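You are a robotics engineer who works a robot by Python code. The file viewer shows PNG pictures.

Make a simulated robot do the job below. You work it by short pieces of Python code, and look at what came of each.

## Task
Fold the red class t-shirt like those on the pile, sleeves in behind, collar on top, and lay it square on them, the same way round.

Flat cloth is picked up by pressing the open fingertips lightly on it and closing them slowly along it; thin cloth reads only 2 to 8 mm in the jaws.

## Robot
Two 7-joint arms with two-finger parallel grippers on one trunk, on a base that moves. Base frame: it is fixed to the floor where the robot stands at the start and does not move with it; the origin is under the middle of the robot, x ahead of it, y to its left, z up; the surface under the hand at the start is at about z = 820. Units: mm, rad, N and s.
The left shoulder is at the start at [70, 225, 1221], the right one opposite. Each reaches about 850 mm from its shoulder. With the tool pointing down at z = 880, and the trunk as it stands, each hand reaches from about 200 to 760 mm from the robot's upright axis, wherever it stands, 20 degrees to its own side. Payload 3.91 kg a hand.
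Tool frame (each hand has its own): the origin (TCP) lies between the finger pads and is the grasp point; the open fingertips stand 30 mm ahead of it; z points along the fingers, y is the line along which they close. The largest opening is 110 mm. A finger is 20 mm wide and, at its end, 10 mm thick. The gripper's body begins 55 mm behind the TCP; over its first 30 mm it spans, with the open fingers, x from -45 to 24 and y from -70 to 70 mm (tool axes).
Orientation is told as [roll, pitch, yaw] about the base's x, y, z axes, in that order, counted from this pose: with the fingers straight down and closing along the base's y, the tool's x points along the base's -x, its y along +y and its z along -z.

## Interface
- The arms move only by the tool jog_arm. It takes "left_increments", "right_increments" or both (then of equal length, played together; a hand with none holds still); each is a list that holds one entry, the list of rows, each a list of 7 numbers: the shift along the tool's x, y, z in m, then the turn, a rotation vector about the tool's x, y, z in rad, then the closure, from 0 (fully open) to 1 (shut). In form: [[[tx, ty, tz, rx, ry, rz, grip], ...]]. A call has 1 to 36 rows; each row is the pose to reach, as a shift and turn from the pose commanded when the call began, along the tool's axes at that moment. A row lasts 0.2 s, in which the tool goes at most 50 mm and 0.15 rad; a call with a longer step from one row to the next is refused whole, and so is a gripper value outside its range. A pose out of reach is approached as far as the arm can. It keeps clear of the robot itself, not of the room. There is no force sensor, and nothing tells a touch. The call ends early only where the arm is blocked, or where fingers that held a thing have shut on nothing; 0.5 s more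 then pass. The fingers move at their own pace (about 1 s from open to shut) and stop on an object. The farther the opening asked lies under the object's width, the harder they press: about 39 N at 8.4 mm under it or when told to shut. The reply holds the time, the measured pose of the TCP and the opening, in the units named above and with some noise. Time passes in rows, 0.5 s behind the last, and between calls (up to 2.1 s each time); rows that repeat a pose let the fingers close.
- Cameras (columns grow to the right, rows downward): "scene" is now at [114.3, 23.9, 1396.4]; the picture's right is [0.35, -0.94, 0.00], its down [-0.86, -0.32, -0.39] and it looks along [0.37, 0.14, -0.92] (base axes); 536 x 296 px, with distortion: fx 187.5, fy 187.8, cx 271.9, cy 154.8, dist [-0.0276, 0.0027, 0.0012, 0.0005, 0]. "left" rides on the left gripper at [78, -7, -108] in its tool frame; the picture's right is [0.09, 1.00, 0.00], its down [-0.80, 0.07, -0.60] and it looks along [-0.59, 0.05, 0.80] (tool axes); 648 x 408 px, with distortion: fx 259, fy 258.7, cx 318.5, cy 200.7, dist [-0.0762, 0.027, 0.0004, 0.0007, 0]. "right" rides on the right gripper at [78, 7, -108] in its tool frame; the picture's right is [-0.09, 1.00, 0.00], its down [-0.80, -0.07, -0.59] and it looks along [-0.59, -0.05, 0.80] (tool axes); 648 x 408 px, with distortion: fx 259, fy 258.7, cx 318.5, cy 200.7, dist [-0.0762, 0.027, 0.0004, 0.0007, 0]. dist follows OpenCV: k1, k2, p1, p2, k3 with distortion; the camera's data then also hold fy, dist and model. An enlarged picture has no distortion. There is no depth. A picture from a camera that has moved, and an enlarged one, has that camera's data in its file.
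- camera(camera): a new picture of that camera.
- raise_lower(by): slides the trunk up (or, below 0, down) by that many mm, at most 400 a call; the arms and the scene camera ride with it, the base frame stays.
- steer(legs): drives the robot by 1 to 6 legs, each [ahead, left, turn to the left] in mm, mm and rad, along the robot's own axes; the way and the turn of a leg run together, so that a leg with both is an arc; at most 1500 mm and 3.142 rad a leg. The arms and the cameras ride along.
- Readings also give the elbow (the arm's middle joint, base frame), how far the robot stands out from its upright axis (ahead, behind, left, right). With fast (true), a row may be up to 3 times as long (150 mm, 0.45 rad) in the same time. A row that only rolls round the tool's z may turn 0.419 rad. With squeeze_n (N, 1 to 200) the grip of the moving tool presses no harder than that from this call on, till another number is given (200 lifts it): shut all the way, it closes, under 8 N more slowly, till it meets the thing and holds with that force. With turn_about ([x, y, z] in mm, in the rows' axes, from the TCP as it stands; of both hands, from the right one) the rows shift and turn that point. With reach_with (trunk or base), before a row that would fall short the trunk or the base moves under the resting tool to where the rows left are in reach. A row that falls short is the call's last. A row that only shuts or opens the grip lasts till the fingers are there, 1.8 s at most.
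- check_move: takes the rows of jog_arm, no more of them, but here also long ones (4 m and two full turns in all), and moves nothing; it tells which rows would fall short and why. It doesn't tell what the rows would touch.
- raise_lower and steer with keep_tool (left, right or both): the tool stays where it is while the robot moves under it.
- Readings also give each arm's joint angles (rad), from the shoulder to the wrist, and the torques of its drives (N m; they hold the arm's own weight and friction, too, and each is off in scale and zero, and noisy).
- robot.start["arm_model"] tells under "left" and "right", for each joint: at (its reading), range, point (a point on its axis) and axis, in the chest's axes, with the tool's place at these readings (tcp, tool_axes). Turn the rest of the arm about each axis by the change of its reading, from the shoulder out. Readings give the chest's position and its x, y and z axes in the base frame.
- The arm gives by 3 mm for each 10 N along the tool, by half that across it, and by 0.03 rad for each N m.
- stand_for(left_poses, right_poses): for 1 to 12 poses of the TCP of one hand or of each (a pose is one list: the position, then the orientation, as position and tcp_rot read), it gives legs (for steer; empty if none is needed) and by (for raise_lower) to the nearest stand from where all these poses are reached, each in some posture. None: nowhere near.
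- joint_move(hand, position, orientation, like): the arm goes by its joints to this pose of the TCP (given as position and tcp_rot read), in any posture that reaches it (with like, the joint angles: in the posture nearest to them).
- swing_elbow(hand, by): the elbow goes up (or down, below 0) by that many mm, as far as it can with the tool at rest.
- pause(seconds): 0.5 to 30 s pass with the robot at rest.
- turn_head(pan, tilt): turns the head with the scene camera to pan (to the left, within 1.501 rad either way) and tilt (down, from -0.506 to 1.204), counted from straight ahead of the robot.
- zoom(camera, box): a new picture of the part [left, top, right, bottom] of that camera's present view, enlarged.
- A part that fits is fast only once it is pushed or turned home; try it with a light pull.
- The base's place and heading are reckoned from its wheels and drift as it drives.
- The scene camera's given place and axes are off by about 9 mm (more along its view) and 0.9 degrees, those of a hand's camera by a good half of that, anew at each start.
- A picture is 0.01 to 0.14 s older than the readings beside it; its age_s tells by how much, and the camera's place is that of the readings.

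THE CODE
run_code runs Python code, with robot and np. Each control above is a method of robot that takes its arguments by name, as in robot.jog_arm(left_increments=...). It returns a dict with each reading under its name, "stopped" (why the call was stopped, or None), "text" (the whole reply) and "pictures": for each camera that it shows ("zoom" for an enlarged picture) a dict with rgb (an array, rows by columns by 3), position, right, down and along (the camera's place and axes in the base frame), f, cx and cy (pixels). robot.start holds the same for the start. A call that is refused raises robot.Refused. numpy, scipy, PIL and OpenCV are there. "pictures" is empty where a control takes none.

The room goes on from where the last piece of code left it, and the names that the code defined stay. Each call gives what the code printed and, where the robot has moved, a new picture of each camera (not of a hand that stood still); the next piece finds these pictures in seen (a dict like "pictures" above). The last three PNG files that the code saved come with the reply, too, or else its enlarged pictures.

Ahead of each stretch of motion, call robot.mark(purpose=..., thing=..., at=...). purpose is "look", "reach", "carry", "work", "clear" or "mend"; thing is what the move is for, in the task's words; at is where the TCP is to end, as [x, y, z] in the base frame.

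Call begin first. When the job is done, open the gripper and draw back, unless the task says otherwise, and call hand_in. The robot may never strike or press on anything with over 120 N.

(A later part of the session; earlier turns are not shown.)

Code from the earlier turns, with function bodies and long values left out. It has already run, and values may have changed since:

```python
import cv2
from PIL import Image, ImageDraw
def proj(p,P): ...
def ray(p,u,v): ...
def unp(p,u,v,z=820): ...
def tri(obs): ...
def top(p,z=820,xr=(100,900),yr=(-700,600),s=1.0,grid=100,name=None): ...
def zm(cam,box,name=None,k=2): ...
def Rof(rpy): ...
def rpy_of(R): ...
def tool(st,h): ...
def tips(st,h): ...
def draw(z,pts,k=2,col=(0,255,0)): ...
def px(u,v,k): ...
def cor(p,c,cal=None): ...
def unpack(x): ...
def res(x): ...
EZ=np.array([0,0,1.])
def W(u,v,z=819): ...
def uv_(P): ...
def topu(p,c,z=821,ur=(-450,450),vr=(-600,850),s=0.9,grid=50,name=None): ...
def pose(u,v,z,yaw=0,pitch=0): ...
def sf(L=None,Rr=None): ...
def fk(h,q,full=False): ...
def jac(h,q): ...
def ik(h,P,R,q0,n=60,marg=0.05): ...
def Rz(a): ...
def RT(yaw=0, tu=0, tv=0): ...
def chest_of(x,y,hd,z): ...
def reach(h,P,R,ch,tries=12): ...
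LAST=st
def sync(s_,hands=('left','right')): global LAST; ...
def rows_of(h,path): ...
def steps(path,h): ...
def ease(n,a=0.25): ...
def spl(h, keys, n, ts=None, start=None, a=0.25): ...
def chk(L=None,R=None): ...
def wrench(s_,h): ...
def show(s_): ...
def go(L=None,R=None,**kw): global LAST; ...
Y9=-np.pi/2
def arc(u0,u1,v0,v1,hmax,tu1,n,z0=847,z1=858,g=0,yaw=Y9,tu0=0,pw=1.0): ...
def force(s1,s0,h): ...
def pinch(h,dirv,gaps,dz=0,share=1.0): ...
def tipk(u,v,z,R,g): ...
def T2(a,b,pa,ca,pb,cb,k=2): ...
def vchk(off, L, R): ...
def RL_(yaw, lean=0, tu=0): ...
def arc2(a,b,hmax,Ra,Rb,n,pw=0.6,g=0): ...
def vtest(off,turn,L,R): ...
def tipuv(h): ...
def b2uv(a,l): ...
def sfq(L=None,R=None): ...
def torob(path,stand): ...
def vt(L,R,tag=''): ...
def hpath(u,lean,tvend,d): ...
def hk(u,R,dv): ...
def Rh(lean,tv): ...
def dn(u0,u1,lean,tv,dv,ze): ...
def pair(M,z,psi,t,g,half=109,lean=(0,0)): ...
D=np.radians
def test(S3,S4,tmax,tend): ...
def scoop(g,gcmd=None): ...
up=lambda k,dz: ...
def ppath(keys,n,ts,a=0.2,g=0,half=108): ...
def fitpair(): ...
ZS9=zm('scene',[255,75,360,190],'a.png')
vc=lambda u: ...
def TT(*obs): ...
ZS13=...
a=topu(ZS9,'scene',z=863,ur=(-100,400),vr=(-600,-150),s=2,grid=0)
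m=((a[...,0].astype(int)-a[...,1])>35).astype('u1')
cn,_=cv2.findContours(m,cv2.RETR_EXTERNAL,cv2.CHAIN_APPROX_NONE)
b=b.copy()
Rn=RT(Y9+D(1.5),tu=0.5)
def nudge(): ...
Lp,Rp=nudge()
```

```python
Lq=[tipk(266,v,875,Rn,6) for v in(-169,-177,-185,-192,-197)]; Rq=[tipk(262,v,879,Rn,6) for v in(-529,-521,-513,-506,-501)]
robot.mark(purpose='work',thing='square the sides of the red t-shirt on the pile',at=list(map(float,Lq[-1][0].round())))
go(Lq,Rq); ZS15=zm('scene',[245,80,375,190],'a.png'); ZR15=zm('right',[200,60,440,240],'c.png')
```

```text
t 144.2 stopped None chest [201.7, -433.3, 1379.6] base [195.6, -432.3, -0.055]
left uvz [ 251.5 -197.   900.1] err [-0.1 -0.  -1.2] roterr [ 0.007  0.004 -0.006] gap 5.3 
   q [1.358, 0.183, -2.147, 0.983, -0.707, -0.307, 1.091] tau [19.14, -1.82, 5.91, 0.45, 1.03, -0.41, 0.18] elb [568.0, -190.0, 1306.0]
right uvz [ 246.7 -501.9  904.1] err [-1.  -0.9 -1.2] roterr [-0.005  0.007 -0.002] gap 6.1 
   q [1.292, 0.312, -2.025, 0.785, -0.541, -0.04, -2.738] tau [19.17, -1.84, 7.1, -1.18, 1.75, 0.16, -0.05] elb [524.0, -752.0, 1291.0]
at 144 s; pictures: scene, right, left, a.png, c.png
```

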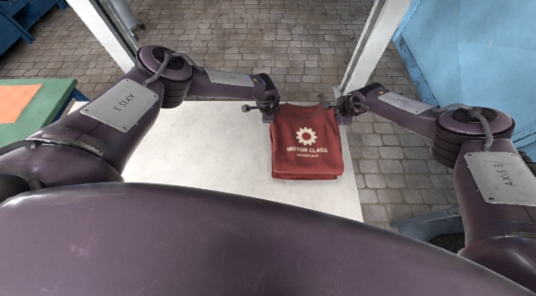

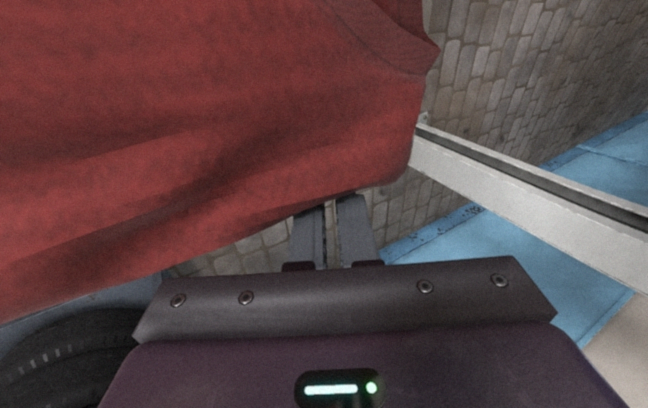

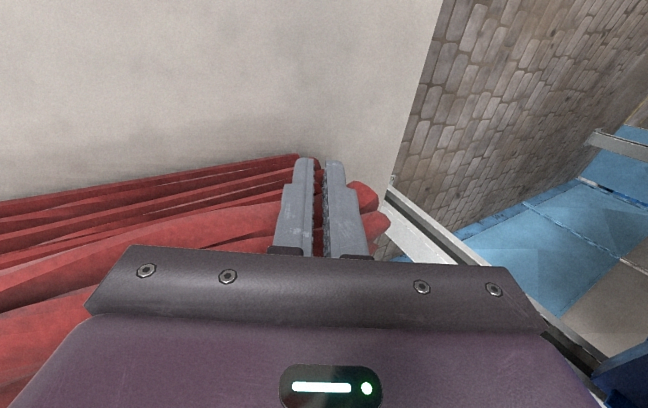

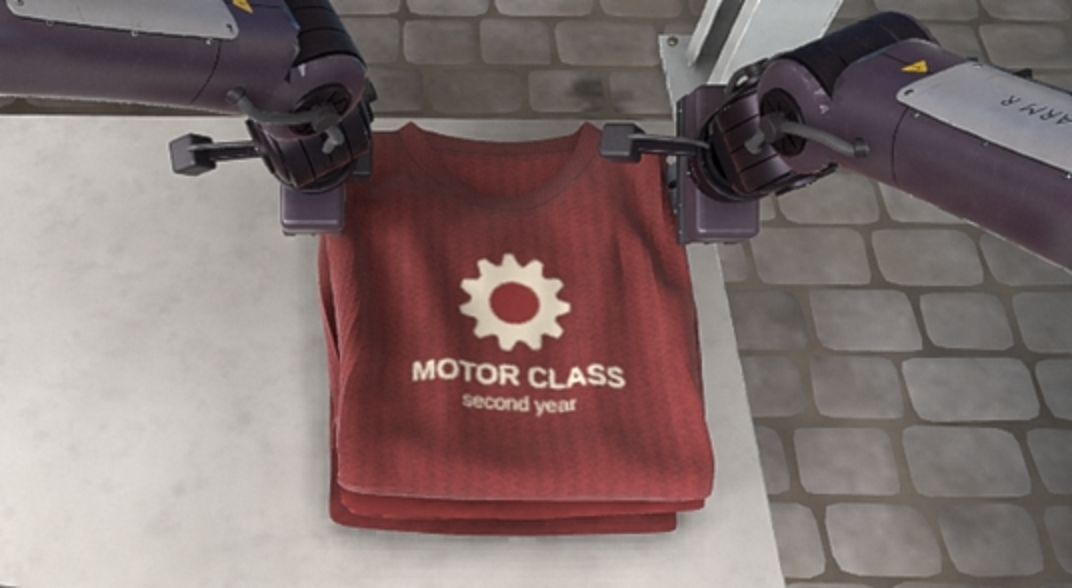

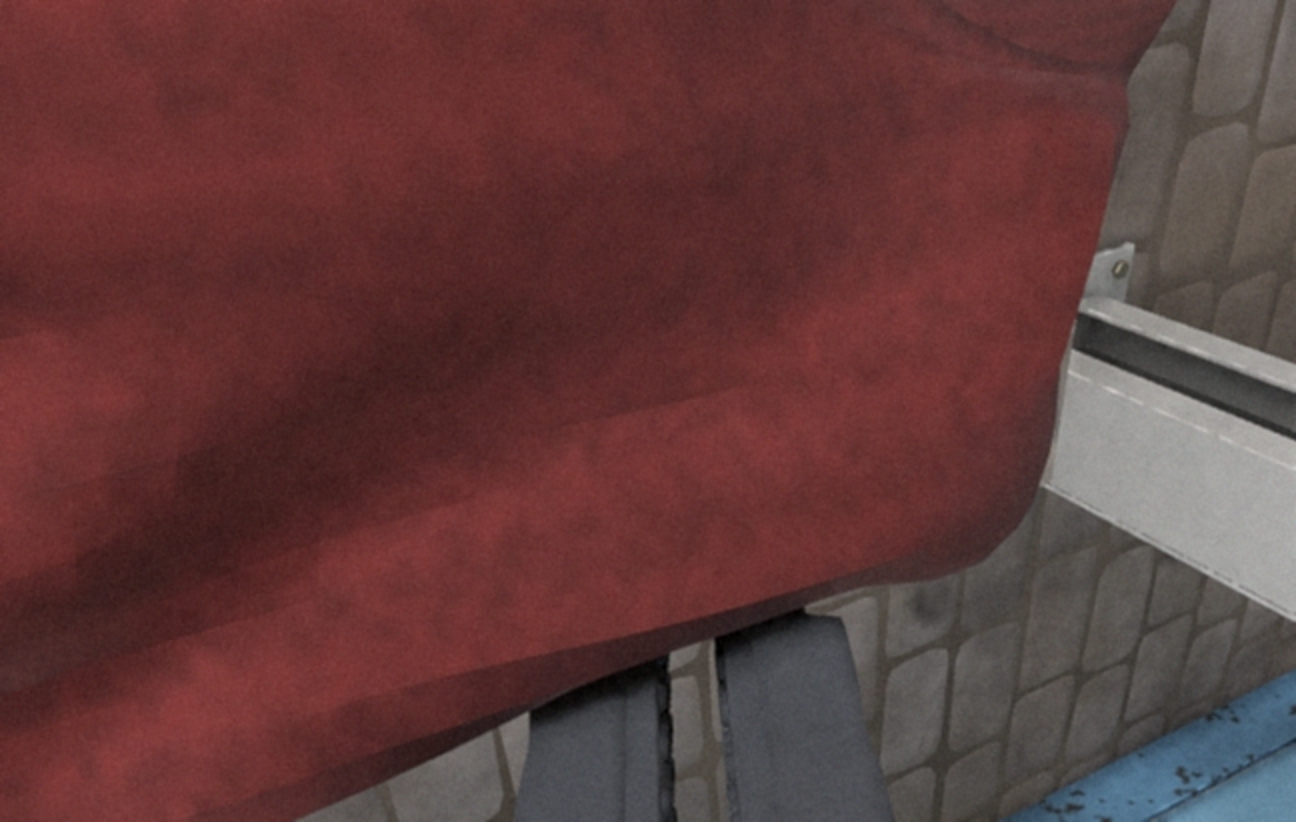

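```python
Lp=spl('left',[tipk(264,-165,880,Rn,6),tipk(215,-130,935,RT(Y9,tu=0.42),40),tipk(70,-90,1010,RT(Y9,tu=0.2),110)],17,ts=[0,.2,.45,1])
Rp=spl('right',[tipk(260,-533,884,Rn,6),tipk(200,-560,940,RT(Y9,tu=0.42),40),tipk(-20,-560,1030,RT(Y9,tu=0.25),110)],17,ts=[0,.2,.45,1])
f=lambda p:[(P,Rm,6 if g<10 else g) for P,Rm,g in p]; Lp,Rp=f(Lp),f(Rp)
t=robot.check_move(left_increments=[rows_of('left',Lp)],right_increments=[rows_of('right',Rp)])['text']; print(t,steps(Lp,'left'),steps(Rp,'right'))
robot.mark(purpose='clear',thing='folded red t-shirt on the pile',at=list(map(float,Lp[-1][0].round())))
if 'every row' in t:
    go(Lp,Rp); ZS16=zm('scene',[258,92,358,188],'a.png'); ZL16=zm('left',[180,110,560,290],'b.png')
    b=topu(ZS16,'scene',z=890,ur=(-100,400),vr=(-600,-150),s=2).copy(); cv2.drawContours(b,[max(cn,key=len)],-1,(0,255,0),1); Image.fromarray(b).save('c.png')
```

```text
every row is in reach (np.float64(29.3), 0.03) (np.float64(33.5), 0.025)
t 148.5 stopped None chest [199.5, -433.3, 1379.6] base [195.6, -432.3, -0.055]
left uvz [  64.2  -90.2 1038.6] err [ 0.2 -0.2 -0.8] roterr [ 0.004 -0.002 -0.004] gap 107.5 
   q [1.785, 0.773, -2.115, 2.021, -1.114, -0.23, 1.375] tau [13.47, -0.96, 6.71, 1.61, -0.03, -0.41, 0.16] elb [511.0, -27.0, 1418.0]
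right uvz [ -28.  -560.1 1059.2] err [-0.6 -0.1  0.1] roterr [-0.002  0.004  0.003] gap 109.8 
   q [1.784, 1.236, -2.04, 2.079, -1.098, -0.215, -2.539] tau [11.01, -1.48, 9.46, 0.28, 0.55, -0.22, -0.05] elb [351.0, -944.0, 1395.0]
at 149 s; pictures: scene, right, left, a.png, b.png, c.png
```

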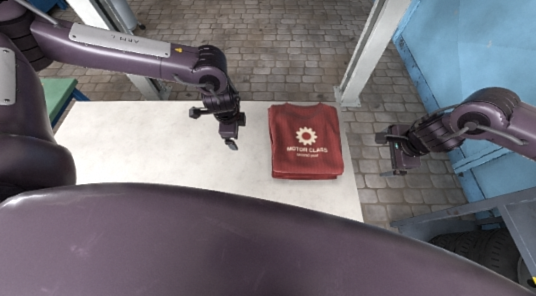

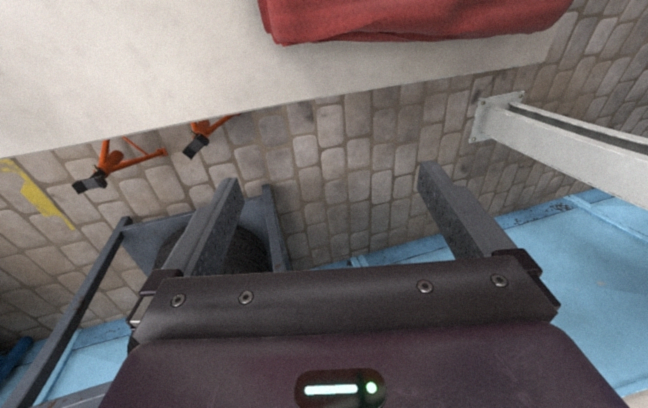

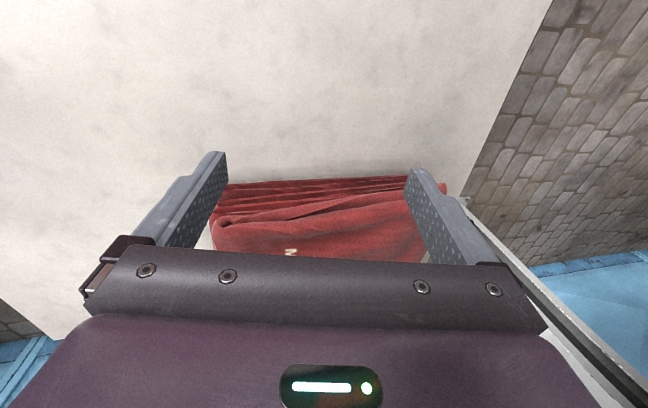

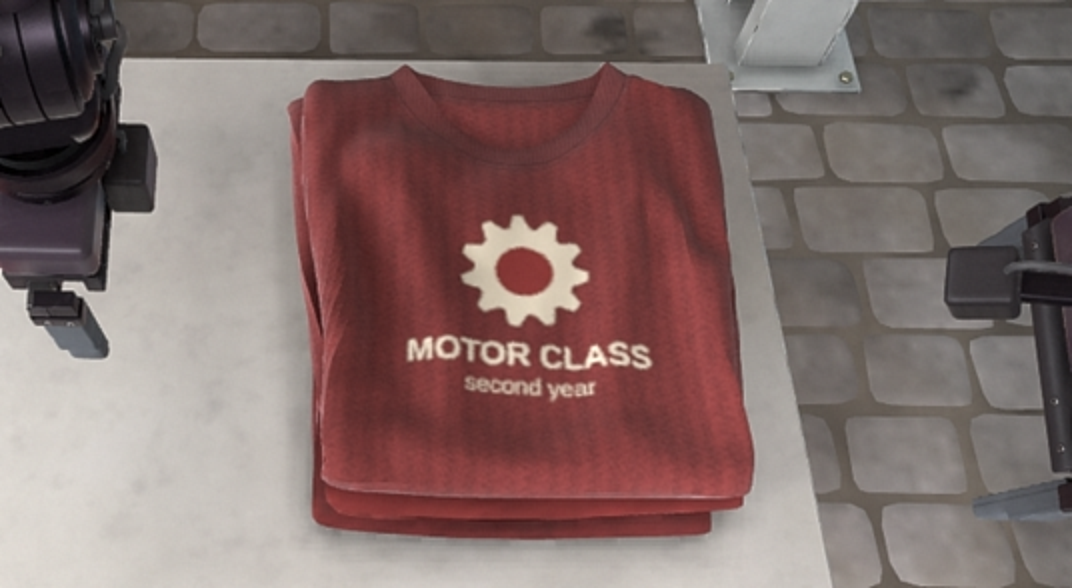

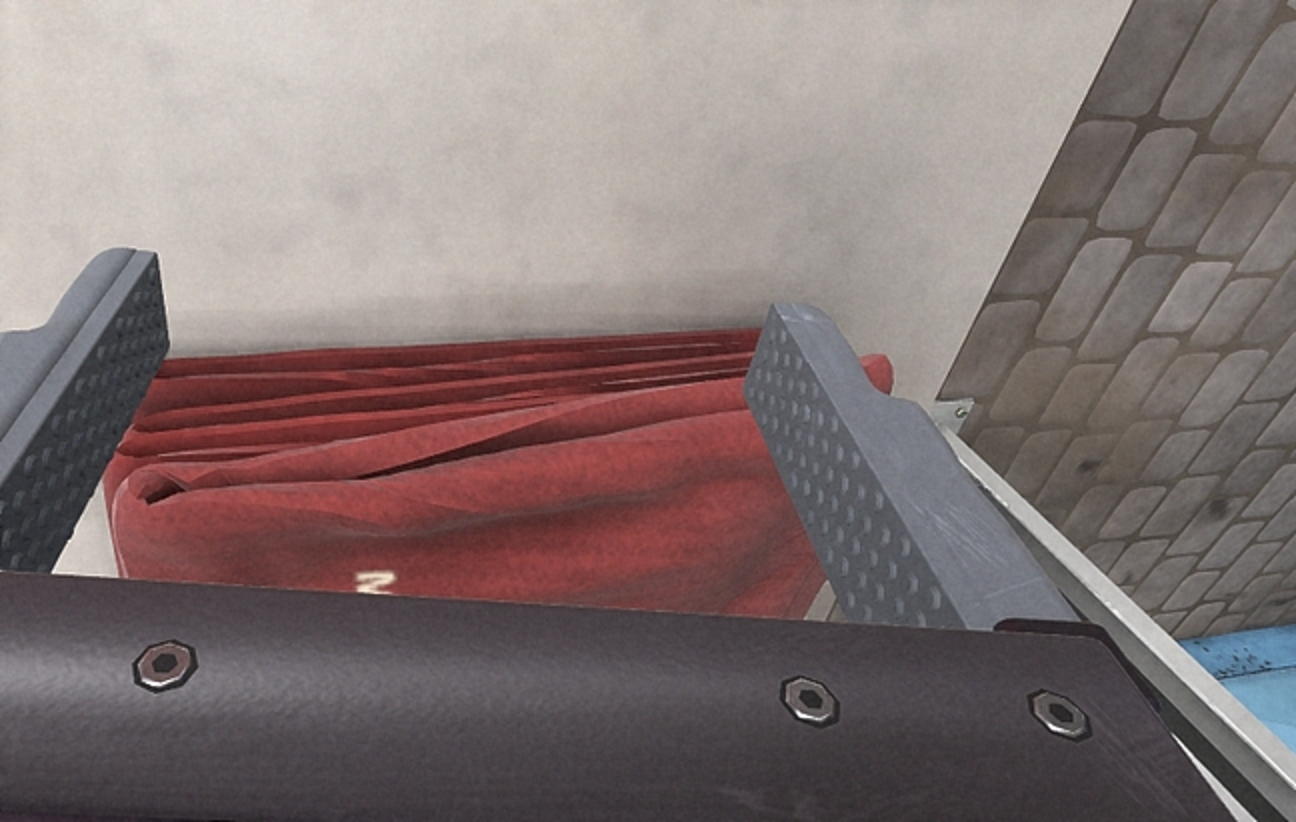

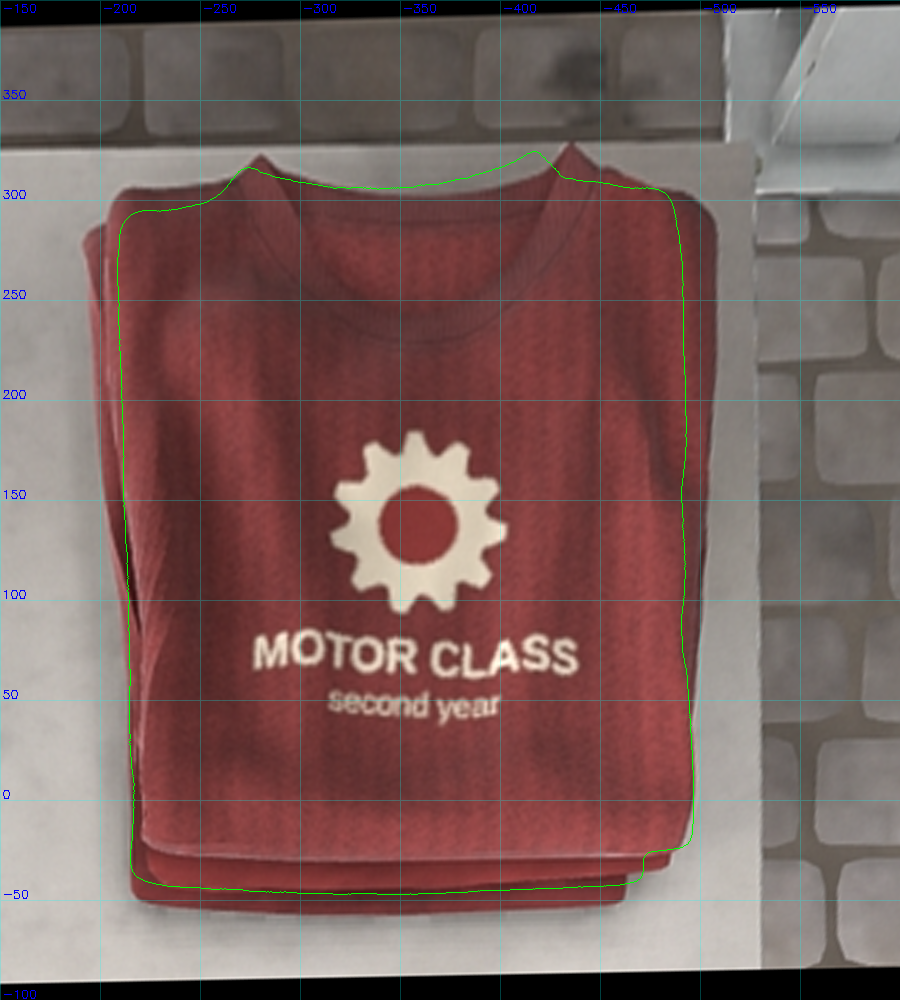

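```python
zm('right',[240,0,600,110],'a.png')
z=zm('scene',[258,92,358,188])
d=cv2.absdiff(z['rgb'],ZS16['rgb']); print('change since last picture',d.mean().round(2))
b=topu(z,'scene',z=890,ur=(-100,400),vr=(-600,-150),s=2,grid=0); m2=((b[...,0].astype(int)-b[...,1])>30)
for u in (0,100,200,280):
    cols=np.where(m2[int((400-u)*2)])[0]; print(u,'edges',-150-cols.min()/2,-150-cols.max()/2,'width',(cols.max()-cols.min())/2)
```

```text
change since last picture 1.04
0 edges -215.5 -496.0 width 280.5
100 edges -209.5 -499.5 width 290.0
200 edges -197.0 -505.0 width 308.0
280 edges -192.0 -505.5 width 313.5
at 149 s; pictures: a.png
```

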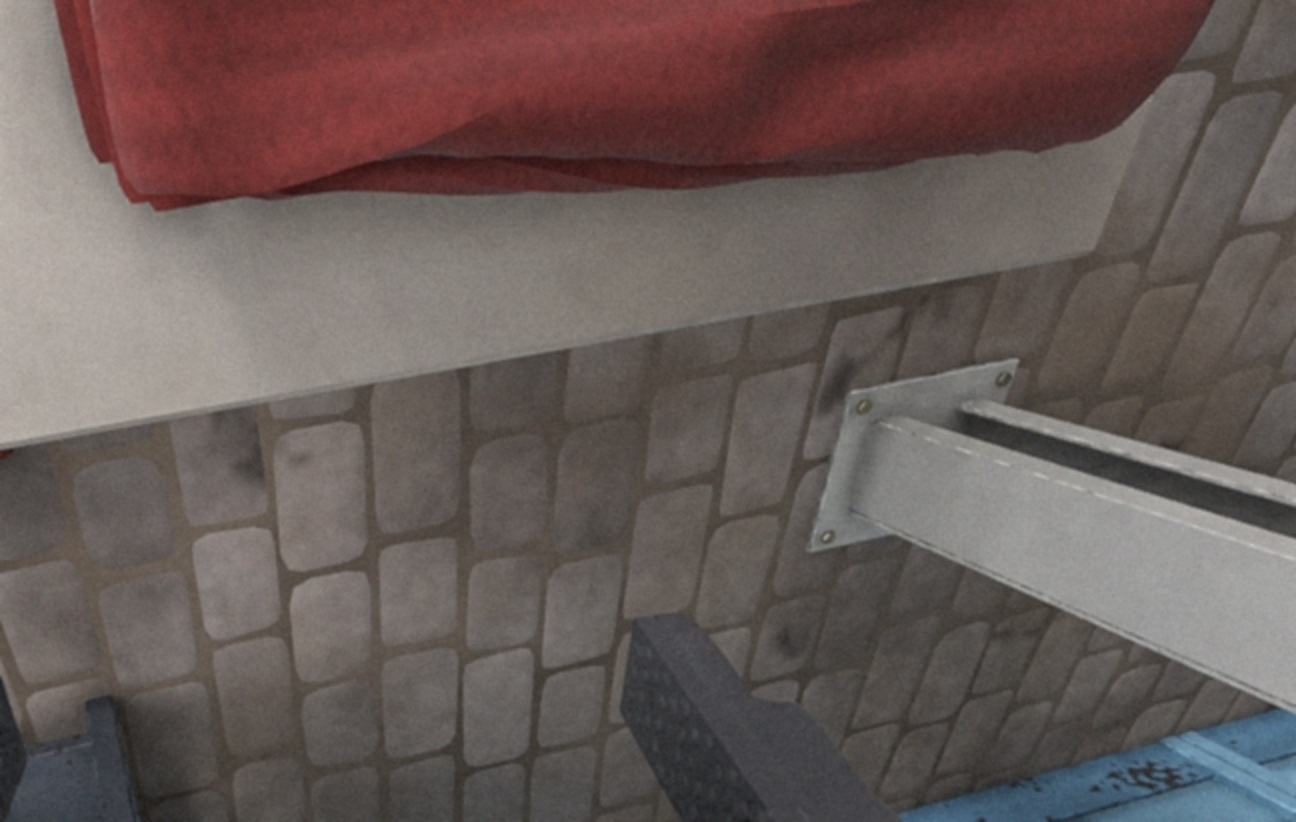

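Request:
hand_in()

```text
Handed in.
```

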